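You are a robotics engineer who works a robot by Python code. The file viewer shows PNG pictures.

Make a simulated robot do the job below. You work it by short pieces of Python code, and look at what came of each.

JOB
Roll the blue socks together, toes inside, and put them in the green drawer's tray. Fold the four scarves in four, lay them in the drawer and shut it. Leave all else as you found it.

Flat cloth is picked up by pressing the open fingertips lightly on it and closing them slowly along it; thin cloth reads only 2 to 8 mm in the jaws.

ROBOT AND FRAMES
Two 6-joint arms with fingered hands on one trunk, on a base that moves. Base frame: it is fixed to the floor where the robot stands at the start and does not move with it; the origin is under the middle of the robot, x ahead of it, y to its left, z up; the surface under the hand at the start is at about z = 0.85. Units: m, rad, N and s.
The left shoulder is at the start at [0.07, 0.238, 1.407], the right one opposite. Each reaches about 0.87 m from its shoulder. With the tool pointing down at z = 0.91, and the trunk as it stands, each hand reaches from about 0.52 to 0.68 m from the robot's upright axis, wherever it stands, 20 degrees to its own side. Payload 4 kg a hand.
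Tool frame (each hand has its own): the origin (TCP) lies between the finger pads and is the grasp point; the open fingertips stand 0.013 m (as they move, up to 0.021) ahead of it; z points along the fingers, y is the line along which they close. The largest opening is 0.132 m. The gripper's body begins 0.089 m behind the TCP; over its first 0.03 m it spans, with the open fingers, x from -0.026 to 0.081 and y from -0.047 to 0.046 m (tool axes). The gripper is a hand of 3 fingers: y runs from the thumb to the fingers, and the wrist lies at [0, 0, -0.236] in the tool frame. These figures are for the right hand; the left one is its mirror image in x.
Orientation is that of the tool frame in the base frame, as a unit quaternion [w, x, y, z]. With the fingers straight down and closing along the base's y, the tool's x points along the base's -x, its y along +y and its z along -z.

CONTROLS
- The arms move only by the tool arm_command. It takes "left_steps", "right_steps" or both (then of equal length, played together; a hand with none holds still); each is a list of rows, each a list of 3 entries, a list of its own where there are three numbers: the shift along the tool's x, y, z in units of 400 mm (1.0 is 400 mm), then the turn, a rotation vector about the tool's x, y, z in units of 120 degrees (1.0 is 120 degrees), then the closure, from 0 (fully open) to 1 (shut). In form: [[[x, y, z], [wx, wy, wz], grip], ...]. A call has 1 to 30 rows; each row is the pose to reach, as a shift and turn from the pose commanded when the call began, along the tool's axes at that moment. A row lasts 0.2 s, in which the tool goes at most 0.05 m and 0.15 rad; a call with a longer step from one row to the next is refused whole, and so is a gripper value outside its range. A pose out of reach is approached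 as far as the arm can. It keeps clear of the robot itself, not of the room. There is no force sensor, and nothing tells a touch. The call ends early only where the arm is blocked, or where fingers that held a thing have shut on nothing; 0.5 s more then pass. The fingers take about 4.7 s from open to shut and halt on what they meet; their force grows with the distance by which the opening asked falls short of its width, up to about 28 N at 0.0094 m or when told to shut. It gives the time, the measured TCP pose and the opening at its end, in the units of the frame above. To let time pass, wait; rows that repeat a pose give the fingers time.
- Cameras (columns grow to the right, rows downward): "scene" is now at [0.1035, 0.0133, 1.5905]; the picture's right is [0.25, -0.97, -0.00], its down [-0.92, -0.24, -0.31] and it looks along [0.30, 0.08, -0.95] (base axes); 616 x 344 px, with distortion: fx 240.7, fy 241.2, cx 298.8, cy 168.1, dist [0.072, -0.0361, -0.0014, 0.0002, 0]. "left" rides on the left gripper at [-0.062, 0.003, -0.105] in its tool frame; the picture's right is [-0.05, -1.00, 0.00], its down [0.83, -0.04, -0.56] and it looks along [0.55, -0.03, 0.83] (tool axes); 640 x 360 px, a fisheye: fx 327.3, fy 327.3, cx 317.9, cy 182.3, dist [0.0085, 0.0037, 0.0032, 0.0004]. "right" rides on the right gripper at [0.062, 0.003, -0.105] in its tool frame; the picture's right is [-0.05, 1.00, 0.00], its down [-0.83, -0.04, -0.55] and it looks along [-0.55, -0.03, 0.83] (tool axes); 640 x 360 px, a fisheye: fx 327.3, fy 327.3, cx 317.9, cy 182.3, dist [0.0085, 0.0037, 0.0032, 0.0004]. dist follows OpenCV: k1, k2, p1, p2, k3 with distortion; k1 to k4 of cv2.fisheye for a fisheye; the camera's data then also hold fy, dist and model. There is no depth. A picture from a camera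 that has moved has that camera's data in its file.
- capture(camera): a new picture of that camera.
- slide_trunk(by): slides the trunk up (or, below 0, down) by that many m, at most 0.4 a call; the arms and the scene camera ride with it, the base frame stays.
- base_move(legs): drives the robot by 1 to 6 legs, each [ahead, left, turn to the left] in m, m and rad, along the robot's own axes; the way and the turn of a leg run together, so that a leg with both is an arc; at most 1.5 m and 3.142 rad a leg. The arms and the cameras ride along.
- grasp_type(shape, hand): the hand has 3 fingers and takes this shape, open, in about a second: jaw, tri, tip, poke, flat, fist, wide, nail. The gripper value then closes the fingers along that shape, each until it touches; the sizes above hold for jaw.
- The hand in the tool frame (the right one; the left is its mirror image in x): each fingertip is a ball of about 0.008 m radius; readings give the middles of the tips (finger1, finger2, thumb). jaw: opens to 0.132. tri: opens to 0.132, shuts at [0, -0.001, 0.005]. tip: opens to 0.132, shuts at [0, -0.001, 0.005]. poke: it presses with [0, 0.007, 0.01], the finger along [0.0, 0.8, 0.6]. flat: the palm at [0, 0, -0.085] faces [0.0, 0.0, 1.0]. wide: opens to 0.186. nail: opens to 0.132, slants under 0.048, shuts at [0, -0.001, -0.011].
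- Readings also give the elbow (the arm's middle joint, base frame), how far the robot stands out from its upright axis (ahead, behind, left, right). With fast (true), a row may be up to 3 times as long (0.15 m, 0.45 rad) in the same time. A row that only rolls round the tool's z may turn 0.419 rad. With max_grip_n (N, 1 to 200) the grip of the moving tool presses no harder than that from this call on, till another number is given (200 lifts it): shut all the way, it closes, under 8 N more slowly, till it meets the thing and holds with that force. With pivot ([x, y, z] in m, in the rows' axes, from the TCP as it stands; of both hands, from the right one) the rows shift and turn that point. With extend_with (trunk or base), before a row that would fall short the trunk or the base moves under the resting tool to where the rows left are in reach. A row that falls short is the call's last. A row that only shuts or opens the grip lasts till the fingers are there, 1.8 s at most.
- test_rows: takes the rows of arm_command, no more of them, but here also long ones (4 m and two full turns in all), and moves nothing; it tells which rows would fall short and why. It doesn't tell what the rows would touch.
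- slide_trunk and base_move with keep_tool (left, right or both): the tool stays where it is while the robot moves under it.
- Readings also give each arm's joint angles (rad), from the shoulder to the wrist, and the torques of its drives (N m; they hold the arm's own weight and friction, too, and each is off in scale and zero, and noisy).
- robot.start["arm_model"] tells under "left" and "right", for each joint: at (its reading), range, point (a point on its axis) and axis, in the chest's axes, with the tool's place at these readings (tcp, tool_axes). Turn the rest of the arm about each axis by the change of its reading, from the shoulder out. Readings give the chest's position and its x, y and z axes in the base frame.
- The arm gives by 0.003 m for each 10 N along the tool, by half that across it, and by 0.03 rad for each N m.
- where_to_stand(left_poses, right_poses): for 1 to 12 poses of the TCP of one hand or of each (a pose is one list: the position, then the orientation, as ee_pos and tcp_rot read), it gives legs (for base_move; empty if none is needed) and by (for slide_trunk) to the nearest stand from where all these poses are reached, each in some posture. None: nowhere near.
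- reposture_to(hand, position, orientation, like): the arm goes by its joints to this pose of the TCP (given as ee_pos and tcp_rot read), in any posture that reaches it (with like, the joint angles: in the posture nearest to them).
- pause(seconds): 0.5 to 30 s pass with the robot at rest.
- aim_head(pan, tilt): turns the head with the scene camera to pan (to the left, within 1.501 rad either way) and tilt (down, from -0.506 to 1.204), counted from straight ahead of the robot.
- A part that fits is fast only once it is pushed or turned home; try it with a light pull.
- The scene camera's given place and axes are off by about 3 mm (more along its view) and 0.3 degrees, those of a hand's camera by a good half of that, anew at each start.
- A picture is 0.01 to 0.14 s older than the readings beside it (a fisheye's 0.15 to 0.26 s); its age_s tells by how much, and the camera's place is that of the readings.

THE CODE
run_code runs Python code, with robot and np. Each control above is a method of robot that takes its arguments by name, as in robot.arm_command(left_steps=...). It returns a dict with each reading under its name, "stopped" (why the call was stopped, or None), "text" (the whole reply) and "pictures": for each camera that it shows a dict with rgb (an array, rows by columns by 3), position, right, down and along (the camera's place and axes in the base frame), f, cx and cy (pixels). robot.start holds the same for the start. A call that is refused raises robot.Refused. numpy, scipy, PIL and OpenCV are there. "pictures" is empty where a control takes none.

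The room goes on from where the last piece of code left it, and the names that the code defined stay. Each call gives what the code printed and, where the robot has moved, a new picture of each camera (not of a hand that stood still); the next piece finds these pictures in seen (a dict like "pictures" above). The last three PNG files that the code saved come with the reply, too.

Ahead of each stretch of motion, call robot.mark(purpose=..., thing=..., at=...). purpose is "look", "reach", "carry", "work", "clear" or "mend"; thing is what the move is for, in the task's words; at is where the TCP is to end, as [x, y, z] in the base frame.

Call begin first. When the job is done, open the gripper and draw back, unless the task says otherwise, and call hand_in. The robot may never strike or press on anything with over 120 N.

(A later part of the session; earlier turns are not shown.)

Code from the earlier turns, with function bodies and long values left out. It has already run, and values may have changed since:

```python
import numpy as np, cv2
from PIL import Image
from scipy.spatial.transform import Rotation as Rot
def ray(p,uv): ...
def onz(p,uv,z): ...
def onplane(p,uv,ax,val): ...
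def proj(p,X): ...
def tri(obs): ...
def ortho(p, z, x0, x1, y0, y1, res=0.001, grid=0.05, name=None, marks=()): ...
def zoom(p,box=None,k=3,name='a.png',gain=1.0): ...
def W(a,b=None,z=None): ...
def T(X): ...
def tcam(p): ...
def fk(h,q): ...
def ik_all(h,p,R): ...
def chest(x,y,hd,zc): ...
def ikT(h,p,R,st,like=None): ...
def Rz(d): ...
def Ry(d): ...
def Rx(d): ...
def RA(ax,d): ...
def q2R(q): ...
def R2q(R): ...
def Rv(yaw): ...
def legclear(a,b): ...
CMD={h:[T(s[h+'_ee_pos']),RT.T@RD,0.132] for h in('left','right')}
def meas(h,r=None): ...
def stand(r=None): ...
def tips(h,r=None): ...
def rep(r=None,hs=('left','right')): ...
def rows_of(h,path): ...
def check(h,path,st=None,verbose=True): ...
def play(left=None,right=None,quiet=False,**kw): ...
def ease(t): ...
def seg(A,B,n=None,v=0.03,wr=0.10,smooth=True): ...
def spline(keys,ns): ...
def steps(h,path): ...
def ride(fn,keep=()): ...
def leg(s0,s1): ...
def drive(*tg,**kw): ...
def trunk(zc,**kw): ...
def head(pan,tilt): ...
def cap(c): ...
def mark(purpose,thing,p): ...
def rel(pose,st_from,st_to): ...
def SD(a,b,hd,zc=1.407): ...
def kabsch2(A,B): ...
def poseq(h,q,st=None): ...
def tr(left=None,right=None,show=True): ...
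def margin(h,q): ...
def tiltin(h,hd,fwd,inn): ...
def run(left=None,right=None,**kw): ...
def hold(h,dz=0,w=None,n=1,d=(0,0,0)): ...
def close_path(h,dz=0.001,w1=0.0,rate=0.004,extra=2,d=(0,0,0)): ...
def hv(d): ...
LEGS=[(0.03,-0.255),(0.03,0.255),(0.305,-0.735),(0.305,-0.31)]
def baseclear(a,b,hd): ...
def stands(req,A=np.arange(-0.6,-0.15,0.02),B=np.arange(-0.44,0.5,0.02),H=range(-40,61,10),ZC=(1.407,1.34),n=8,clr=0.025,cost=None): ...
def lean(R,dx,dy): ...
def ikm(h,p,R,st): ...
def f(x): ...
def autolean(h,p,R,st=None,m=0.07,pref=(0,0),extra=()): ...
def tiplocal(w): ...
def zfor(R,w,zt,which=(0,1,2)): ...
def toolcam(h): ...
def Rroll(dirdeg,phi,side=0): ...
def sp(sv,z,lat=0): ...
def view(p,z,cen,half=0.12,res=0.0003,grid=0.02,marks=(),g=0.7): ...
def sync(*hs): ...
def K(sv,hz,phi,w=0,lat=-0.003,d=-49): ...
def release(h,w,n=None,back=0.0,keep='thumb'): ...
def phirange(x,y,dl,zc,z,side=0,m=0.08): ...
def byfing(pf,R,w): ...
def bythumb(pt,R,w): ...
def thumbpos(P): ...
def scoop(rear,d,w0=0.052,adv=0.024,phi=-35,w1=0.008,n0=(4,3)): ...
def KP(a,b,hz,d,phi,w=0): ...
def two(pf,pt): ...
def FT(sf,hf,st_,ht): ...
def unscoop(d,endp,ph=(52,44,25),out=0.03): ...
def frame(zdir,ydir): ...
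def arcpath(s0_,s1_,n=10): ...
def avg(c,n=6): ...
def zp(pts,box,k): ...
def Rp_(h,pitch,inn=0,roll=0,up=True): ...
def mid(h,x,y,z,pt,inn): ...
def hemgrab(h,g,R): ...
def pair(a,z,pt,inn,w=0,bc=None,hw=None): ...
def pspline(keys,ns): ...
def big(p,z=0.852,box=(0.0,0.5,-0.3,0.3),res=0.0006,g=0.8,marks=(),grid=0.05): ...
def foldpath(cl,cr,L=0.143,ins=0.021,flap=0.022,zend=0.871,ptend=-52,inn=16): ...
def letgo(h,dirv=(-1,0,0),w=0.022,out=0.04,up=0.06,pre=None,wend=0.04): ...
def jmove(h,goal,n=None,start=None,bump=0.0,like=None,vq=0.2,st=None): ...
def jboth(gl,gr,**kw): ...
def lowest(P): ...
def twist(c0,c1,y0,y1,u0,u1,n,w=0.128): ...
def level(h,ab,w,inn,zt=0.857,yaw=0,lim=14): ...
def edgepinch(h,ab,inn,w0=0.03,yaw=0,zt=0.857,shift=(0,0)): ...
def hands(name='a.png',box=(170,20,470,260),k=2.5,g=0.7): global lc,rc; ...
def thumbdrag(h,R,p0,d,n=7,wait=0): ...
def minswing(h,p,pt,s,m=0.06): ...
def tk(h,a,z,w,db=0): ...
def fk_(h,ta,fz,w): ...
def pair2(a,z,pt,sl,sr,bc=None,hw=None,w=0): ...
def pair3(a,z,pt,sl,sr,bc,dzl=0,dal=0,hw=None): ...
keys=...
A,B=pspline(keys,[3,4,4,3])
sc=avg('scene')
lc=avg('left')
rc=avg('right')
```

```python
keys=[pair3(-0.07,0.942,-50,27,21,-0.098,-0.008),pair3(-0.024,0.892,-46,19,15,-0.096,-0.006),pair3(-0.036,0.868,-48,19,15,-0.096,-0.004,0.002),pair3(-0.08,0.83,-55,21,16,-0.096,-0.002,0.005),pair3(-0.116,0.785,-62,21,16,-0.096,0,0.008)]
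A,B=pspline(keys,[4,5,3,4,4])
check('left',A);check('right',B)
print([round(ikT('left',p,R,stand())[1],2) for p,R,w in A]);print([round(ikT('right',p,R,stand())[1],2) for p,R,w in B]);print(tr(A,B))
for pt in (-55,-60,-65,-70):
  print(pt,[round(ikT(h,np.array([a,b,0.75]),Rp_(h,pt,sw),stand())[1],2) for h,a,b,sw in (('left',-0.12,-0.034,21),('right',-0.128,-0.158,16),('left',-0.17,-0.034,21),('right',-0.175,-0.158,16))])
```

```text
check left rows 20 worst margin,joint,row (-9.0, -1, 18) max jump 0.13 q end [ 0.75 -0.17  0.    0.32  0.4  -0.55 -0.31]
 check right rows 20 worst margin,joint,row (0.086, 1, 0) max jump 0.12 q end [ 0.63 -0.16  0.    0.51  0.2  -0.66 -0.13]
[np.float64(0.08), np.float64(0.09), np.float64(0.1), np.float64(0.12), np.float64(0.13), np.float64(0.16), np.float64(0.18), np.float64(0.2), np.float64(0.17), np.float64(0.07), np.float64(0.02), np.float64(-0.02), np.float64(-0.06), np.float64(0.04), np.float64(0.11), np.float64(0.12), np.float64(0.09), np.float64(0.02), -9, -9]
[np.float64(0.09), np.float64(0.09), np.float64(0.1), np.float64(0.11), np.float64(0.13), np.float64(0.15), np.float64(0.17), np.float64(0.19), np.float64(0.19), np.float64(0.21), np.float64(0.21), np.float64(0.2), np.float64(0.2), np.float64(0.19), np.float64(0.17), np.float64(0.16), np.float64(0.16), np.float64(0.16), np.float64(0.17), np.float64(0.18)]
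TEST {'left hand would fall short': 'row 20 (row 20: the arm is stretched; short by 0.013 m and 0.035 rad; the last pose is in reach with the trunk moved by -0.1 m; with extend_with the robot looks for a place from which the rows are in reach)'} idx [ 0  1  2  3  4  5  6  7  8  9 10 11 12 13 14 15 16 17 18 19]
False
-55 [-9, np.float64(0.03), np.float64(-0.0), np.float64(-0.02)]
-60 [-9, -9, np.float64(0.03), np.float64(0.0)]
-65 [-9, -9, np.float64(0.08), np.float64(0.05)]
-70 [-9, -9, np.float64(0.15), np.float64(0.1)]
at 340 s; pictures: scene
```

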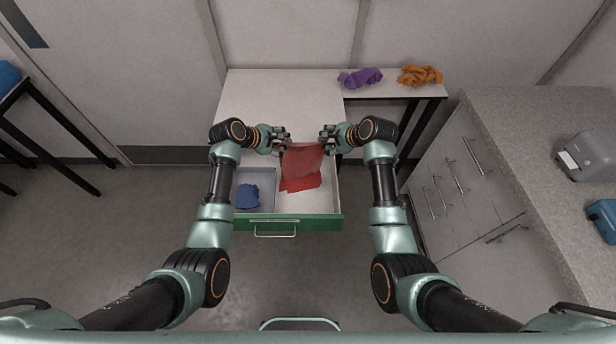

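```python
s=stand()
for zc in (1.35,1.335,1.32):
  s2=(s[0],s[1],s[2],zc);print(zc)
  for a,z,pt in ((-0.024,0.865,-46),(-0.05,0.845,-50),(-0.085,0.815,-56),(-0.116,0.775,-60),(-0.124,0.75,-60),(-0.124,0.75,-66),(-0.165,0.752,-66),(-0.165,0.752,-72),(-0.17,0.85,-72)):
    print('  ',a,z,pt,[(sw,round(float(ikT('left',np.array([a+.006,-0.034,z]),Rp_('left',pt,sw),s2)[1]),2)) for sw in (20,24,28)],[(sw,round(float(ikT('right',np.array([a,-0.158,z]),Rp_('right',pt,sw),s2)[1]),2)) for sw in (15,18,21)])
```

```text
1.35
   -0.024 0.865 -46 [(20, 0.14), (24, 0.03), (28, -9.0)] [(15, 0.19), (18, 0.24), (21, 0.29)]
   -0.05 0.845 -50 [(20, 0.18), (24, 0.22), (28, 0.11)] [(15, 0.15), (18, 0.19), (21, 0.24)]
   -0.085 0.815 -56 [(20, 0.14), (24, 0.21), (28, 0.22)] [(15, 0.11), (18, 0.15), (21, 0.2)]
   -0.116 0.775 -60 [(20, 0.13), (24, 0.2), (28, 0.12)] [(15, 0.09), (18, 0.14), (21, 0.19)]
   -0.124 0.75 -60 [(20, 0.07), (24, -9.0), (28, -9.0)] [(15, 0.12), (18, 0.17), (21, 0.22)]
   -0.124 0.75 -66 [(20, -9.0), (24, -9.0), (28, -9.0)] [(15, 0.14), (18, 0.1), (21, 0.03)]
   -0.165 0.752 -66 [(20, 0.04), (24, 0.1), (28, 0.17)] [(15, 0.01), (18, 0.06), (21, 0.11)]
   -0.165 0.752 -72 [(20, 0.11), (24, 0.18), (28, 0.2)] [(15, 0.08), (18, 0.13), (21, 0.17)]
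   -0.17 0.85 -72 [(20, -0.07), (24, 0.0), (28, 0.07)] [(15, -0.08), (18, -0.02), (21, 0.03)]
1.335
   -0.024 0.865 -46 [(20, 0.2), (24, 0.23), (28, 0.12)] [(15, 0.17), (18, 0.21), (21, 0.26)]
   -0.05 0.845 -50 [(20, 0.15), (24, 0.22), (28, 0.27)] [(15, 0.12), (18, 0.17), (21, 0.22)]
   -0.085 0.815 -56 [(20, 0.11), (24, 0.18), (28, 0.25)] [(15, 0.08), (18, 0.13), (21, 0.18)]
   -0.116 0.775 -60 [(20, 0.09), (24, 0.16), (28, 0.23)] [(15, 0.07), (18, 0.11), (21, 0.16)]
   -0.124 0.75 -60 [(20, 0.12), (24, 0.19), (28, 0.11)] [(15, 0.08), (18, 0.13), (21, 0.18)]
   -0.124 0.75 -66 [(20, 0.07), (24, -9.0), (28, -9.0)] [(15, 0.15), (18, 0.2), (21, 0.25)]
   -0.165 0.752 -66 [(20, 0.0), (24, 0.07), (28, 0.14)] [(15, -0.02), (18, 0.03), (21, 0.08)]
   -0.165 0.752 -72 [(20, 0.07), (24, 0.14), (28, 0.21)] [(15, 0.05), (18, 0.1), (21, 0.15)]
   -0.17 0.85 -72 [(20, -0.08), (24, -0.01), (28, 0.06)] [(15, -0.09), (18, -0.03), (21, 0.02)]
1.32
   -0.024 0.865 -46 [(20, 0.17), (24, 0.24), (28, 0.27)] [(15, 0.15), (18, 0.2), (21, 0.25)]
   -0.05 0.845 -50 [(20, 0.13), (24, 0.19), (28, 0.27)] [(15, 0.1), (18, 0.15), (21, 0.2)]
   -0.085 0.815 -56 [(20, 0.09), (24, 0.15), (28, 0.22)] [(15, 0.06), (18, 0.11), (21, 0.16)]
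   -0.116 0.775 -60 [(20, 0.06), (24, 0.13), (28, 0.2)] [(15, 0.04), (18, 0.09), (21, 0.14)]
   -0.124 0.75 -60 [(20, 0.08), (24, 0.15), (28, 0.22)] [(15, 0.05), (18, 0.1), (21, 0.15)]
   -0.124 0.75 -66 [(20, 0.15), (24, 0.22), (28, 0.12)] [(15, 0.12), (18, 0.16), (21, 0.21)]
   -0.165 0.752 -66 [(20, -0.02), (24, 0.04), (28, 0.11)] [(15, -0.04), (18, 0.01), (21, 0.06)]
   -0.165 0.752 -72 [(20, 0.05), (24, 0.11), (28, 0.18)] [(15, 0.03), (18, 0.07), (21, 0.12)]
   -0.17 0.85 -72 [(20, -0.1), (24, -0.02), (28, 0.05)] [(15, -0.1), (18, -0.05), (21, 0.01)]
at 340 s; pictures: none, as the robot has not moved
```

```python
keys=[pair3(-0.07,0.945,-50,27,21,-0.098,-0.008),pair3(-0.028,0.905,-47,21,16,-0.096,-0.006)]
A,B=pspline(keys,[4,4])
run(A,B,quiet=True)
trunk(1.335)
keys=[pair3(-0.072,0.843,-52,22,16,-0.096,-0.003,0.004),pair3(-0.108,0.805,-57,22,16,-0.096,0,0.007),pair3(-0.122,0.768,-60,22,16,-0.096,0,0.008)]
A,B=pspline(keys,[4,4,4])
check('left',A);check('right',B)
run(A,B)
sc=avg('scene');lc=avg('left');rc=avg('right')
Image.fromarray(np.hstack([view(c_,0.737,(-0.10,-0.09),half=0.12,res=0.0003,grid=0.02) for c_ in (lc,rc)])).save('a.png')
Image.fromarray(view(sc,0.737,(-0.10,-0.09),half=0.12,res=0.0003,grid=0.02)).save('b.png')
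```

```text
t 343.9 stopped None stand -0.775 -0.083 0.1 z1.335
  left p [-0.0279 -0.0338  0.8549] err mm [0.3 0.4 0.4] rot err [ 0.2 -0.2 -0.2] w 0.0 tipz [0.8581 0.854  0.8492] 
     q [0.7, -0.178, 0.0, 0.648, 0.332, -0.621, -0.29] tq [12.5, -1.4, 0.63, 7.49, 0.24, 0.74, -0.03]
  right p [-0.0285 -0.1577  0.8608] err mm [0.1 0.7 0.1] rot err [ 0.1 -0.1  0.1] w 0.0 tipz [0.865  0.8589 0.856 ] 
     q [0.646, -0.171, 0.0, 0.778, 0.176, -0.682, -0.155] tq [16.67, -2.47, 0.1, 6.89, 0.16, 0.7, -0.03]
 check left rows 12 worst margin,joint,row (0.078, 1, 6) max jump 0.07 q end [ 0.57 -0.17  0.    0.67  0.32 -0.74 -0.23]
 check right rows 12 worst margin,joint,row (0.036, 1, 6) max jump 0.06 q end [ 0.48 -0.18  0.    0.83  0.14 -0.8  -0.11]
t 347.5 stopped None stand -0.775 -0.083 0.1 z1.335
  left p [-0.1141 -0.0325  0.7675] err mm [-0.1  1.4 -0.5] rot err [ 0.  -0.2 -0. ] w 0.0 tipz [0.7699 0.7639 0.7631] 
     q [0.553, -0.171, 0.0, 0.7, 0.316, -0.749, -0.236] tq [10.67, -1.49, 0.41, 7.41, -0.22, 0.54, 0.05]
  right p [-0.1216 -0.1574  0.768 ] err mm [ 0.4  0.8 -0. ] rot err [-0.2 -0.4 -0. ] w 0.0 tipz [0.7707 0.7639 0.7638] 
     q [0.471, -0.18, 0.0, 0.855, 0.136, -0.801, -0.106] tq [12.99, -1.31, 0.17, 6.49, -0.1, 0.38, 0.0]
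at 347 s; pictures: scene, right, left, a.png, b.png
```

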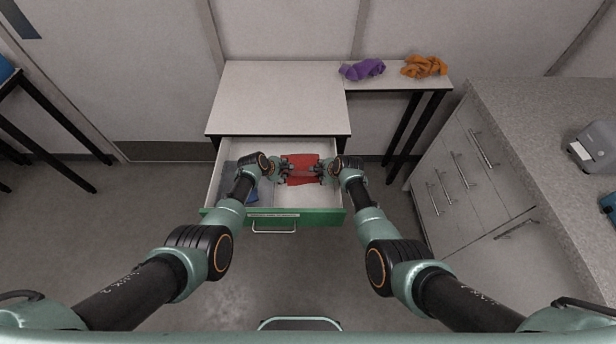

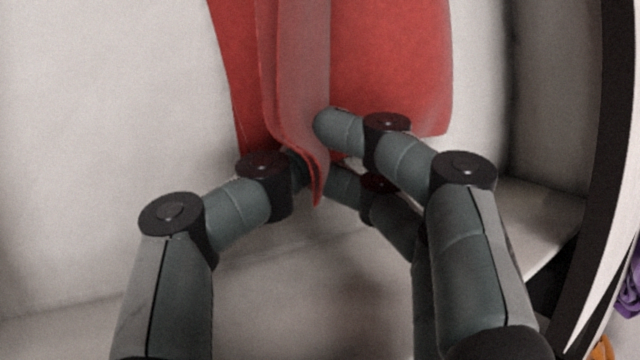

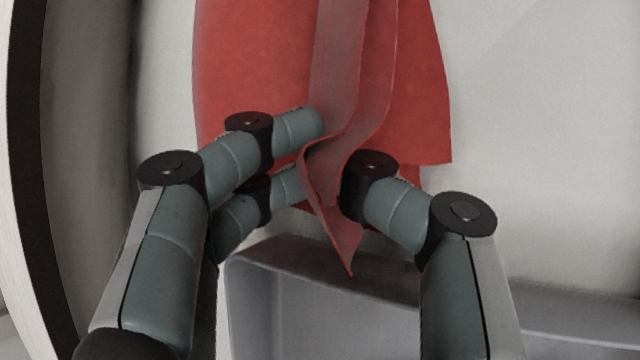

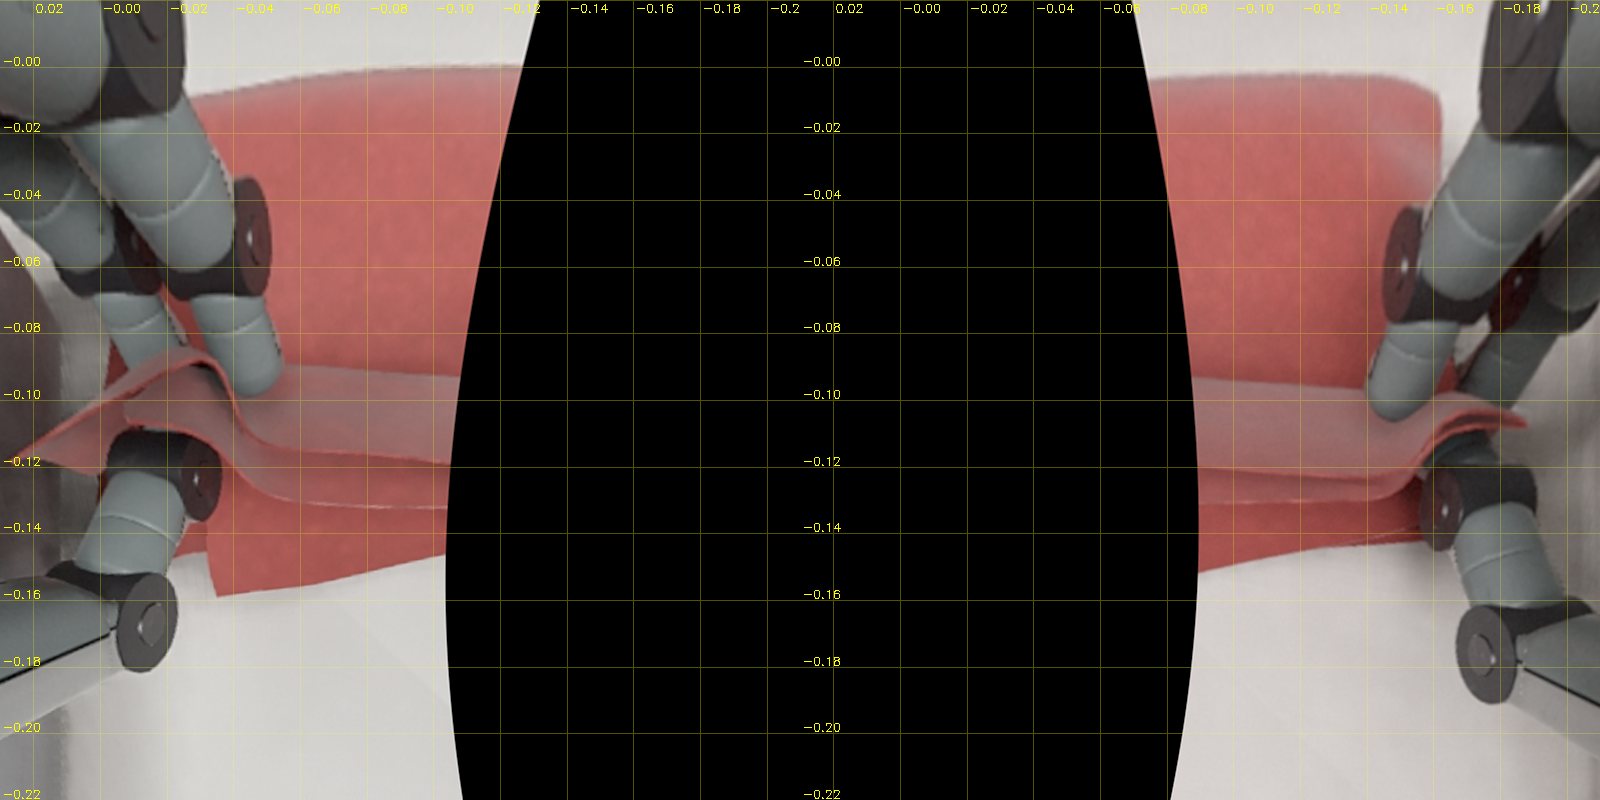

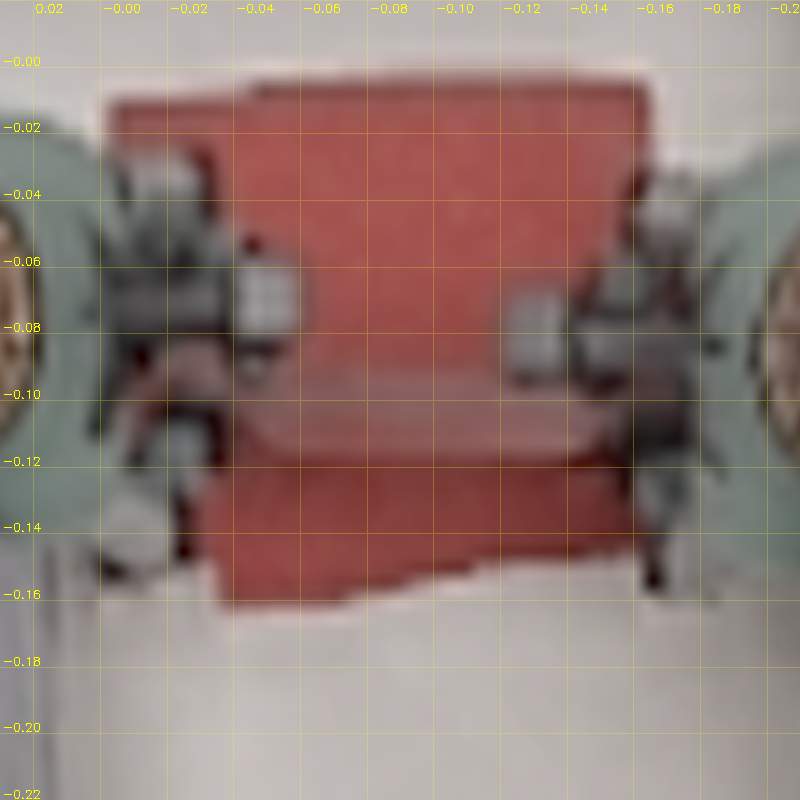

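```python
def letgo2(h,pre,sw,out,ptend=-71,zup=0.86,swup=None):
    P=seg(CMD[h],pre,n=3);t0_=thumbpos(pre);R=pre[1];d=np.array([-1.,0,0]);R2=Rp_(h,ptend,sw);R1=Rot.from_matrix([R,R2]).mean().as_matrix()
    P+=spline([pre,bythumb(t0_,R,0.012),bythumb(t0_+0.008*d,R1,0.02),bythumb(t0_+out*d+[0,0,.003],R2,0.024),bythumb(t0_+(out+0.004)*d+[0,0,0.04],R2,0.028)],[3,3,5,3])
    return P
L,R=pair3(-0.124,0.753,-61,21,16,-0.096,0,0.007)
A=letgo2('left',L,23,0.040);B=letgo2('right',R,17,0.034)
Lu=(np.array([-0.14,-0.0,0.89]),Rp_('left',-66,26),0.04);Ru=(np.array([-0.14,-0.18,0.89]),Rp_('right',-66,20),0.04)
A+=spline([A[-1],(np.array([-0.152,-0.025,0.84]),Rp_('left',-69,26),0.034),Lu],[2,3]);B+=spline([B[-1],(np.array([-0.152,-0.16,0.84]),Rp_('right',-69,20),0.034),Ru],[2,3])
check('left',A);check('right',B);print(lowest(A),lowest(B))
print([round(float(ikT('left',p,R,stand())[1]),2) for p,R,w in A]);print([round(float(ikT('right',p,R,stand())[1]),2) for p,R,w in B]);print(tr(A,B))
```

```text
check left rows 22 worst margin,joint,row (0.066, 1, 17) max jump 0.14 q end [ 0.44 -0.12  0.    1.29  0.35 -1.33 -0.08]
 check right rows 22 worst margin,joint,row (0.043, 1, 19) max jump 0.12 q end [ 0.43 -0.14  0.    1.34  0.21 -1.35 -0.04]
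0.737 0.737
[0.13, 0.14, 0.15, 0.16, 0.16, 0.16, 0.18, 0.14, 0.09, 0.13, 0.2, 0.17, 0.16, 0.16, 0.14, 0.11, 0.08, 0.07, 0.08, 0.09, 0.11, 0.16]
[0.08, 0.09, 0.1, 0.11, 0.11, 0.12, 0.13, 0.15, 0.16, 0.16, 0.15, 0.14, 0.13, 0.13, 0.12, 0.09, 0.07, 0.05, 0.05, 0.04, 0.07, 0.11]
True
at 347 s; pictures: scene
```

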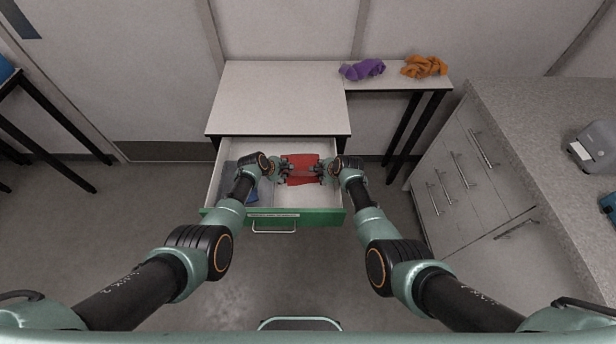

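```python
L,R=pair3(-0.124,0.756,-61,21,16,-0.096,0,0.007)
A=letgo2('left',L,23,0.040);B=letgo2('right',R,17,0.034)
A+=spline([A[-1],(np.array([-0.152,-0.025,0.84]),Rp_('left',-69,26),0.034),Lu],[2,3]);B+=spline([B[-1],(np.array([-0.152,-0.16,0.84]),Rp_('right',-69,20),0.034),Ru],[2,3])
run(A[:3],B[:3],quiet=True)
mark('clear','red scarf',Ru[0])
run(A[3:],B[3:])
sc=avg('scene');lc=avg('left');rc=avg('right')
Image.fromarray(np.hstack([view(c_,0.739,(-0.10,-0.09),half=0.12,res=0.0003,grid=0.02) for c_ in (lc,rc)])).save('a.png')
Image.fromarray(view(sc,0.739,(-0.10,-0.09),half=0.12,res=0.0003,grid=0.02)).save('b.png')
```

```text
t 353.5 stopped None stand -0.775 -0.083 0.1 z1.335
  left p [-0.14    0.0014  0.8906] err mm [0.  1.4 0.6] rot err [ 0. -0.  0.] w 0.0379 tipz [0.9018 0.8922 0.8756] 
     q [0.435, -0.117, 0.0, 1.314, 0.346, -1.34, -0.08] tq [9.52, -1.85, 0.57, 7.89, 0.52, 0.46, -0.01]
  right p [-0.1402 -0.1794  0.8894] err mm [-0.2  0.6 -0.6] rot err [-0.2 -0.1 -0. ] w 0.0385 tipz [0.9    0.8925 0.8736] 
     q [0.422, -0.147, 0.0, 1.353, 0.204, -1.356, -0.044] tq [12.79, -3.07, 0.14, 7.12, 0.29, 0.41, 0.0]
at 353 s; pictures: scene, right, left, a.png, b.png
```

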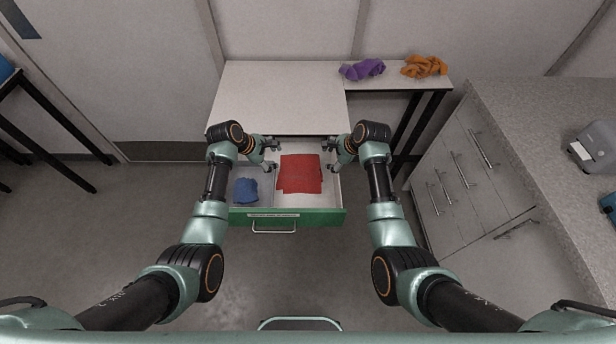

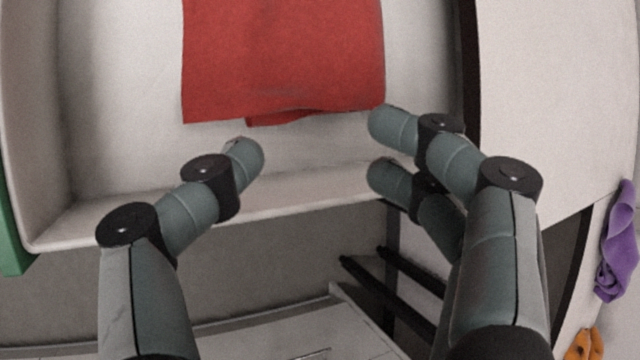

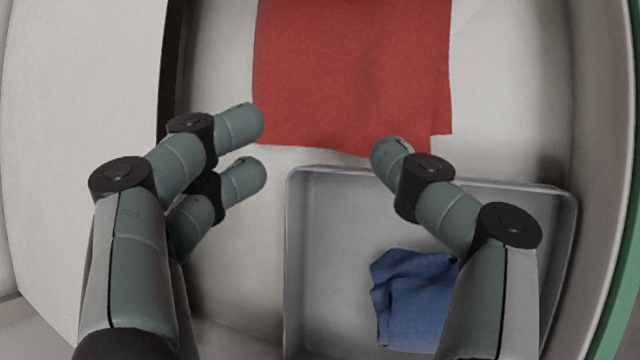

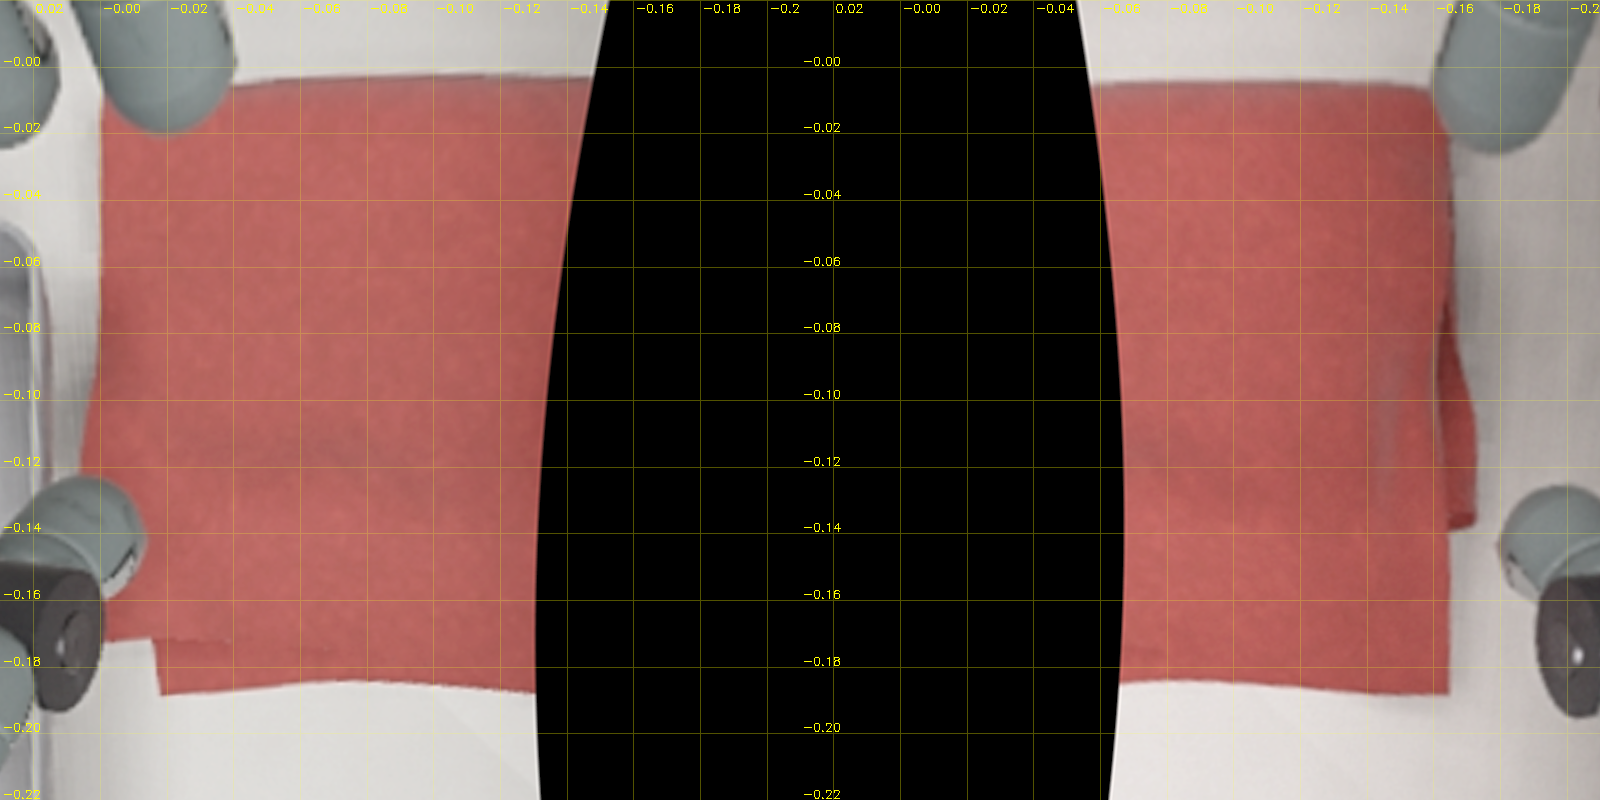

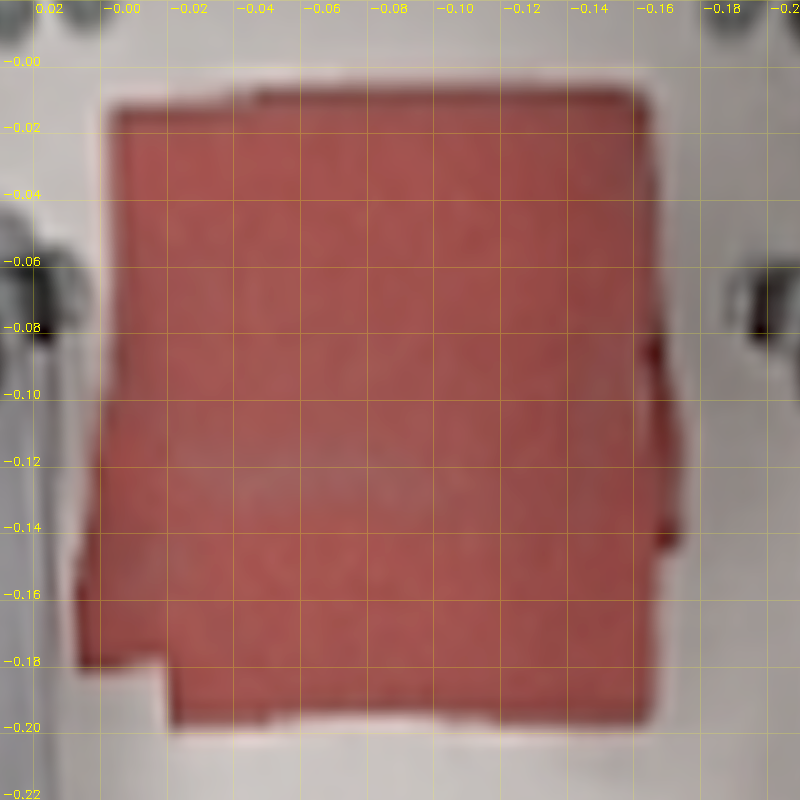

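```python
print(LEGS)
cL=np.array([0.425,-0.159,1.222]);cR=np.array([0.431,-0.474,1.205])
for a0 in (-0.35,-0.33,-0.31):
  for zc in (1.38,1.42):
    s=SD(a0,-0.3165,0,zc);o=[]
    for h,c,sg in (('left',cL,1),('right',cR,-1)):
        R=Rp_(h,33,17);g=c+[0,-sg*0.021,0.021]-0.004*R[:,2]
        o+=[tuple(round(float(x),2) for x in ikT(h,p,R,s)[1:]) for p in (g+[-0.09,0,-0.045],g+[0,0,-0.02],g)]
    print(a0,zc,round(baseclear(a0,-0.3165,0),3),o)
```

```text
[(0.022, -0.265), (0.022, 0.265), (0.305, -0.735), (0.305, -0.31)]
-0.35 1.38 0.11 [(0.18, 1.0), (0.24, 6.0), (0.3, 4.0), (0.19, 1.0), (0.18, 6.0), (0.23, 6.0)]
-0.35 1.42 0.11 [(0.2, 1.0), (0.13, 6.0), (0.19, 6.0), (0.17, 6.0), (0.08, 6.0), (0.13, 6.0)]
-0.33 1.38 0.09 [(0.17, 1.0), (0.29, 6.0), (0.29, 1.0), (0.18, 1.0), (0.22, 6.0), (0.28, 6.0)]
-0.33 1.42 0.09 [(0.19, 1.0), (0.18, 6.0), (0.23, 6.0), (0.19, 6.0), (0.12, 6.0), (0.17, 6.0)]
-0.31 1.38 0.07 [(0.16, 1.0), (0.24, 1.0), (0.24, 1.0), (0.17, 1.0), (0.27, 1.0), (0.26, 1.0)]
-0.31 1.42 0.07 [(0.18, 1.0), (0.21, 6.0), (0.25, 1.0), (0.19, 1.0), (0.16, 6.0), (0.21, 6.0)]
at 353 s; pictures: none, as the robot has not moved
```

```python
ST1=SD(-0.34,-0.3165,0,1.41);RR={h:Rp_(h,33,17) for h in CMD}
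G={'left':cL+[0,-0.021,0.021]-0.004*RR['left'][:,2],'right':cR+[0,0.021,0.021]-0.004*RR['right'][:,2]}
mark('reach','beige scarf',G['right'])
trunk(1.41)
pre={h:rel((G[h]+[-0.09,0,-0.045],RR[h],0.05),ST1,stand()) for h in CMD}
A,B=jboth(pre['left'],pre['right'])
print(len(A),lowest(A),max(p[0] for p,R,w in A));check('left',A);check('right',B)
run(A,B,quiet=True)
drive((-0.34,-0.3165,0))
hands('a.png',(120,0,520,300),2)
```

```text
t 355.0 stopped None stand -0.775 -0.083 0.1 z1.410
  left p [-0.1401  0.0016  0.9645] err mm [0.  1.4 0.6] rot err [ 0. -0.  0.] w 0.0379 tipz [0.9757 0.9661 0.9495] 
     q [0.435, -0.117, 0.0, 1.312, 0.347, -1.339, -0.082] tq [9.85, -1.66, 0.55, 7.76, 0.43, 0.33, 0.06]
  right p [-0.1399 -0.1791  0.9634] err mm [-0.2  0.6 -0.6] rot err [-0.2 -0.1 -0. ] w 0.0386 tipz [0.974  0.9665 0.9476] 
     q [0.424, -0.147, 0.0, 1.349, 0.202, -1.354, -0.044] tq [13.91, -2.46, 0.2, 6.92, 0.31, 0.32, 0.04]
17 0.939 -0.02866765259028355
 check left rows 17 worst margin,joint,row (0.143, 1, 7) max jump 0.14 q end [ 0.21 -0.07  0.    1.35 -0.56  0.64  0.4 ]
 check right rows 17 worst margin,joint,row (0.112, 1, 0) max jump 0.15 q end [ 0.24 -0.07  0.    1.26 -0.52  0.69  0.34]
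t 362.4 stopped None stand -0.340 -0.313 0.2 z1.410
  left p [ 0.3313 -0.1725  1.1968] err mm [-0.1  0.6  1.1] rot err [ 0.  -0.2  0.1] w 0.0475 tipz [1.2253 1.2289 1.1705] 
     q [0.206, -0.073, 0.0, 1.367, -0.564, 0.635, 0.4] tq [7.7, -1.18, 0.38, 8.51, 0.26, 0.64, 0.01]
  right p [ 0.3377 -0.4479  1.1794] err mm [-1.2  0.7  0.7] rot err [-0.2 -0.4 -0.2] w 0.0486 tipz [1.2076 1.2121 1.1535] 
     q [0.232, -0.072, 0.0, 1.278, -0.518, 0.689, 0.337] tq [10.75, -1.42, 0.21, 7.31, 0.26, 0.6, 0.01]
at 362 s; pictures: scene, right, left, a.png
```

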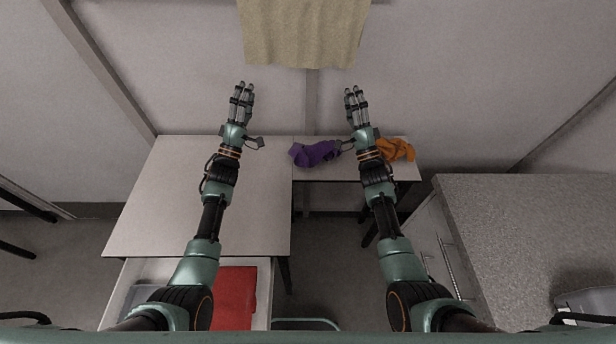

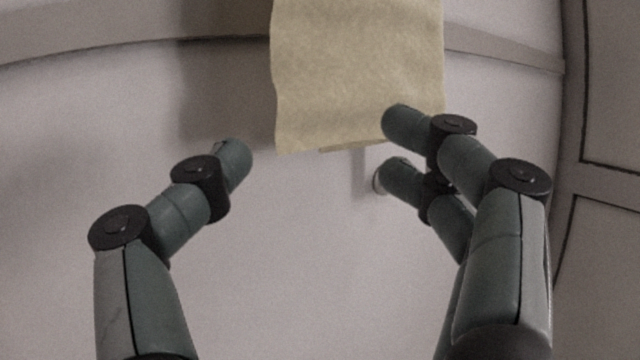

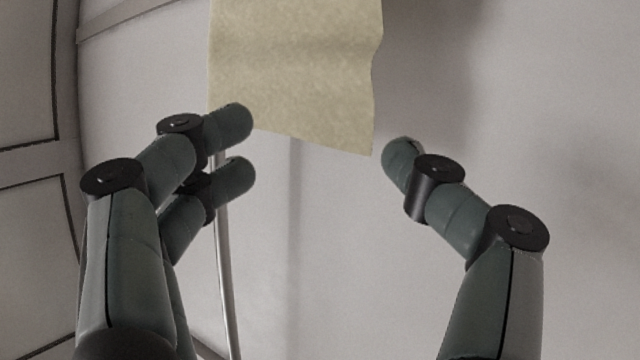

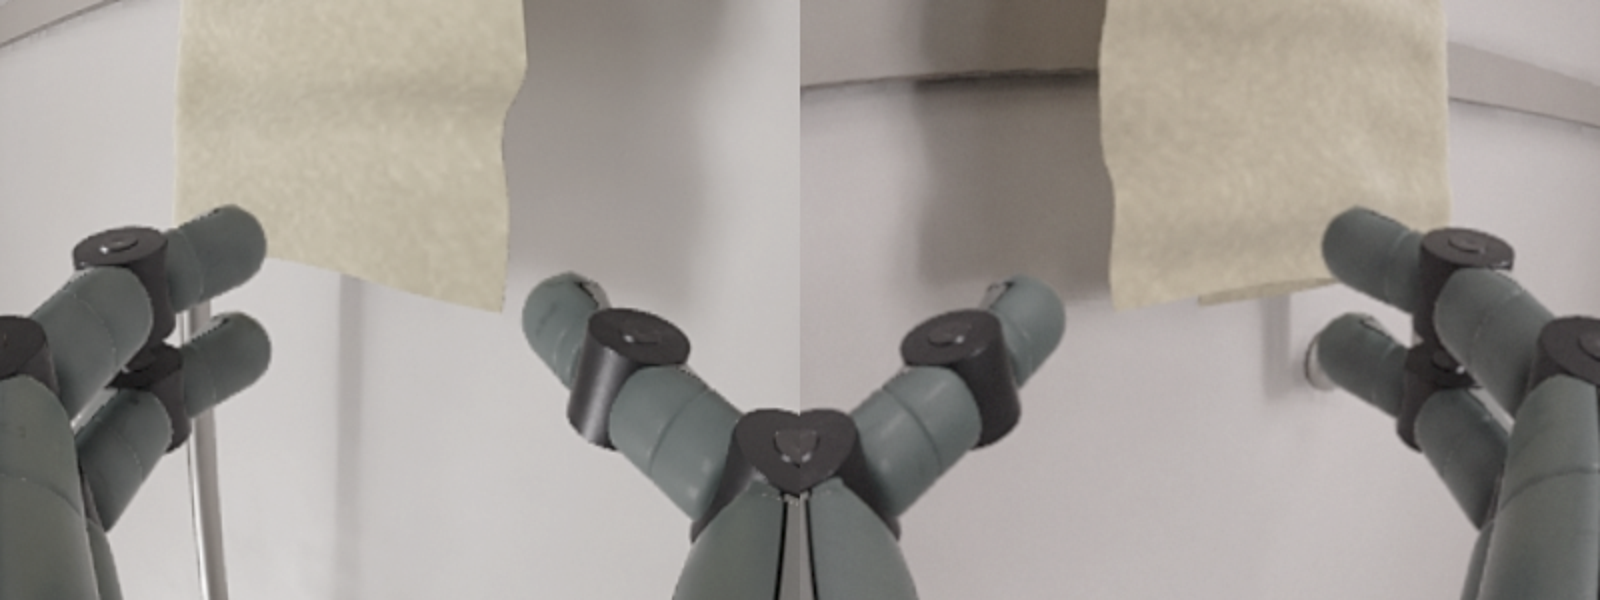

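```python
sc=avg('scene');zoom(sc,(225,0,385,90),8,'a.png',1.2)
print(tri([(sc,(246,63)),(lc,(371.5,155.8))]));print(tri([(sc,(353.5,69)),(rc,(277,154.7))]))
```

```text
(array([ 0.4327, -0.1582,  1.2175]), [array([-0.6,  0.1]), array([ 0.4, -2.4])])
(array([ 0.4266, -0.4647,  1.2042]), [array([-1.1, -0.1]), array([0.9, 4.5])])
at 362 s; pictures: a.png
```

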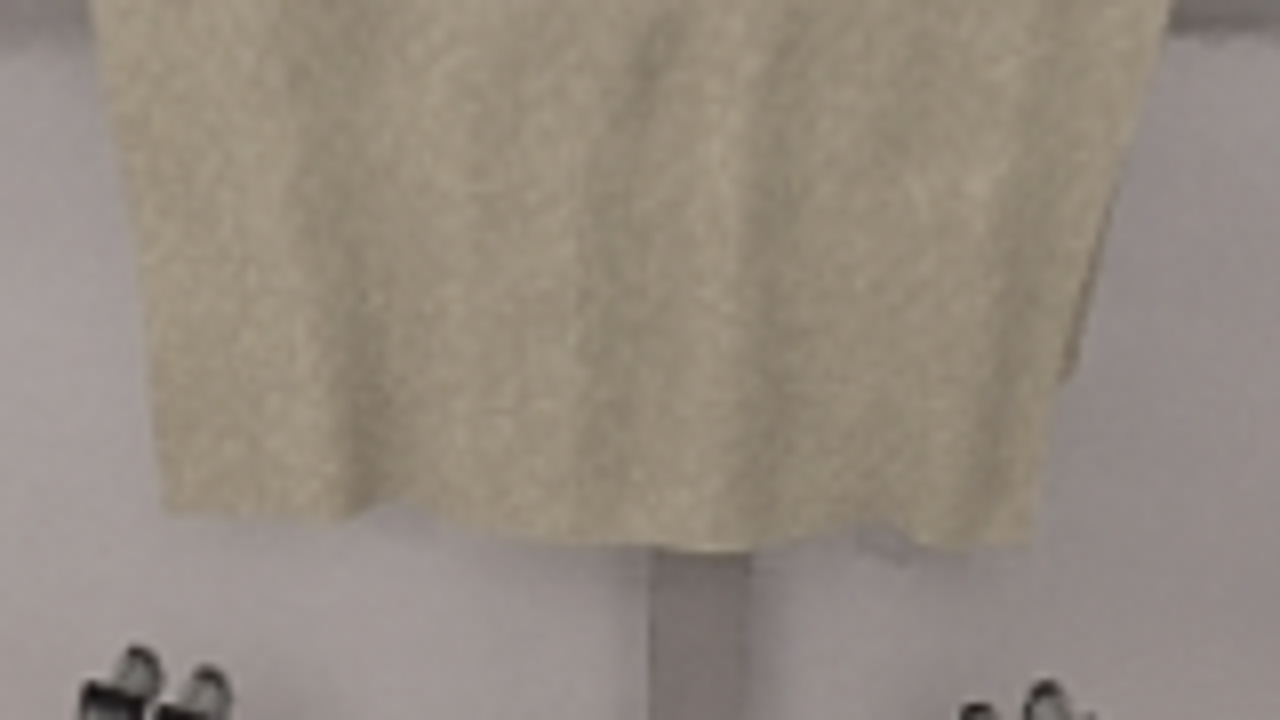

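```python
cL,e1=tri([(sc,(245.3,63.8)),(lc,(371.5,155.8))]);cR,e2=tri([(sc,(353.3,67.8)),(rc,(277,154.7))]);print(cL,e1,cR,e2)
print(tri([(sc,(358.7,47.2)),(rc,(318.5,151.5))]))
lc0,rc0,sc0=lc,rc,sc
G={'left':cL+[0,-0.021,0.021]-0.004*RR['left'][:,2],'right':cR+[0,0.021,0.021]-0.004*RR['right'][:,2]}
A,B=[spline([CMD[h],(G[h]+[-0.012,0,-0.034],RR[h],0.05)],[5]) for h in ('left','right')]
run(A,B)
hands('a.png',(170,20,470,260),2.6)
```

```text
[ 0.4303 -0.1575  1.2166] [array([-0.2,  0. ]), array([ 0.1, -0.7])] [ 0.43   -0.4648  1.2056] [array([-0.9, -0.1]), array([0.7, 3.6])]
(array([ 0.4527, -0.4731,  1.2522]), [array([-1. , -0.1]), array([0.6, 3.4])])
t 364.6 stopped None stand -0.339 -0.313 0.2 z1.410
  left p [ 0.4163 -0.177   1.2013] err mm [ 1.2  0.3 -0.3] rot err [-0.1 -0.2  0.1] w 0.0475 tipz [1.2298 1.2334 1.175 ] 
     q [0.522, -0.066, 0.0, 0.927, -0.454, 0.738, 0.278] tq [10.64, -0.9, 0.53, 8.36, 0.16, 0.67, 0.06]
  right p [ 0.4145 -0.4438  1.191 ] err mm [-0.3  1.2  0.4] rot err [-0.3 -0.3 -0. ] w 0.0487 tipz [1.2192 1.2237 1.1651] 
     q [0.52, -0.066, 0.0, 0.895, -0.438, 0.768, 0.251] tq [14.19, -1.63, 0.15, 7.23, 0.2, 0.63, 0.03]
at 365 s; pictures: scene, right, left, a.png
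```

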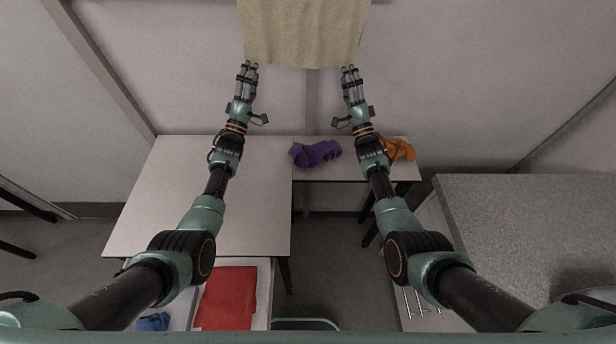

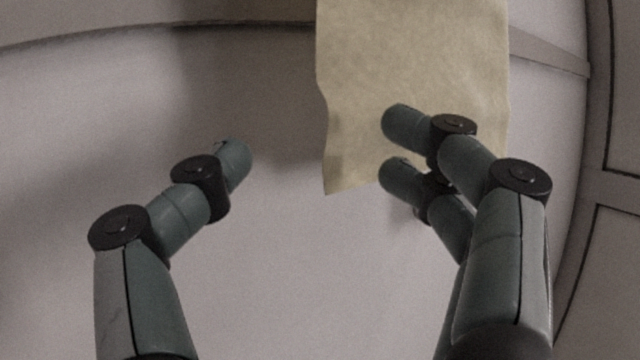

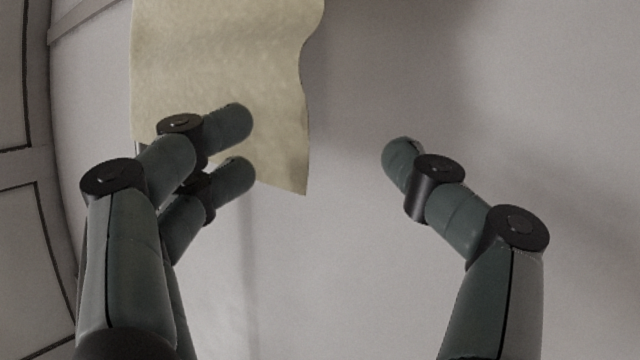

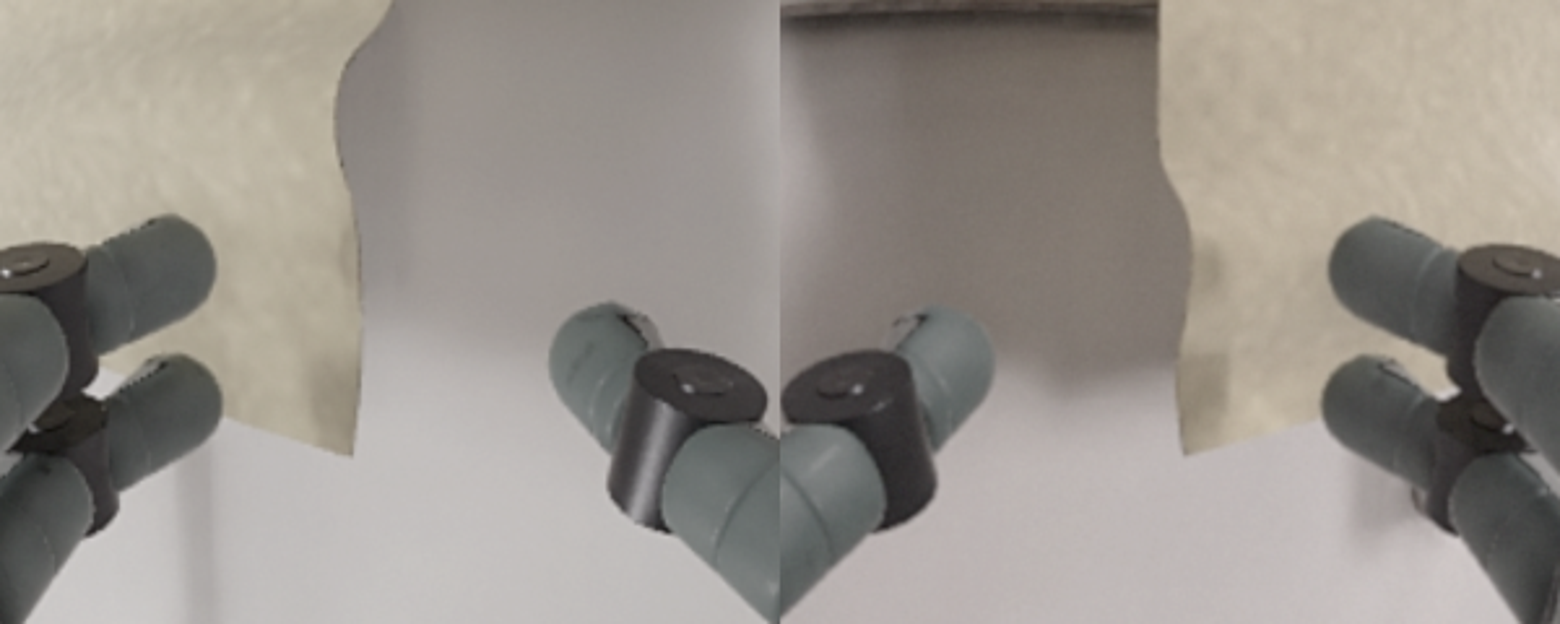

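```python
bx=(170,20,470,260)
ul=zp([(353,456)],bx,2.6)[0];ur=zp([(1185-780,455)],bx,2.6)[0];print(ul,ur)
cL,e1=tri([(sc0,(245.3,63.8)),(lc0,(371.5,155.8)),(lc,ul)]);cR,e2=tri([(sc0,(353.3,67.8)),(rc0,(277,154.7)),(rc,ur)]);print(cL,e1,cR,e2)
print(tri([(lc0,(371.5,155.8)),(lc,ul)]),tri([(rc0,(277,154.7)),(rc,ur)]))
print(lc['position'],onplane(lc,[ul],0,0.452))
# any earlier scene pictures of the rail?
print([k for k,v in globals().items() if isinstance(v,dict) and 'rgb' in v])
```

```text
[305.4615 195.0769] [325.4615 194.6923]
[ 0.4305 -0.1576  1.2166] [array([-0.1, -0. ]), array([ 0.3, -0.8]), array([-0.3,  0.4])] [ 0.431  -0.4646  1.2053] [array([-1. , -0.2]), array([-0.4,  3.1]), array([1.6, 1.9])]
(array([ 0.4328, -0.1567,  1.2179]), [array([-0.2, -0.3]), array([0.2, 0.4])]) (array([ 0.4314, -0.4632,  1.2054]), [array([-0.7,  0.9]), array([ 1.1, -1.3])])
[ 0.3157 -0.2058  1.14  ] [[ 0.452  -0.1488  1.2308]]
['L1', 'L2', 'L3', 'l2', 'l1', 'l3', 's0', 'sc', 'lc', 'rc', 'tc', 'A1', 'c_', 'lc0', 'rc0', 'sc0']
at 365 s; pictures: none, as the robot has not moved
```

```python
cL=np.array([0.4315,-0.1572,1.217]);cR=np.array([0.4313,-0.4638,1.2054])
G={'left':cL+[0,-0.021,0.021]-0.004*RR['left'][:,2],'right':cR+[0,0.021,0.021]-0.004*RR['right'][:,2]}
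def hem2(h):
    g,R=G[h],RR[h]
    return spline([CMD[h],(g+[0,0,-0.018],R,0.048),(g,R,0.044)],[2,3])+[(g,R,w) for w in np.linspace(0.044,0,9)[1:]]+[(g,R,0)]*2
run(hem2('left'),hem2('right'))
hands('a.png',(170,20,470,260),2.6)
```

```text
t 370.0 stopped None stand -0.339 -0.313 0.2 z1.410
  left p [ 0.4279 -0.1762  1.2373] err mm [-0.3  0.9  1.4] rot err [-0.1 -0.2  0.1] w 0.0048 tipz [1.2421 1.2445 1.2346] 
     q [0.546, -0.066, 0.0, 1.0, -0.508, 0.649, 0.347] tq [11.27, -1.32, 0.51, 7.89, 0.33, 0.74, -0.05]
  right p [ 0.4265 -0.4425  1.2257] err mm [-1.6  1.5  1.4] rot err [-0.2 -0.3 -0.1] w 0.0046 tipz [1.2291 1.2356 1.2234] 
     q [0.543, -0.07, 0.0, 0.969, -0.487, 0.679, 0.312] tq [15.27, -1.53, 0.14, 6.7, 0.37, 0.66, 0.01]
at 375 s; pictures: scene, right, left, a.png
```

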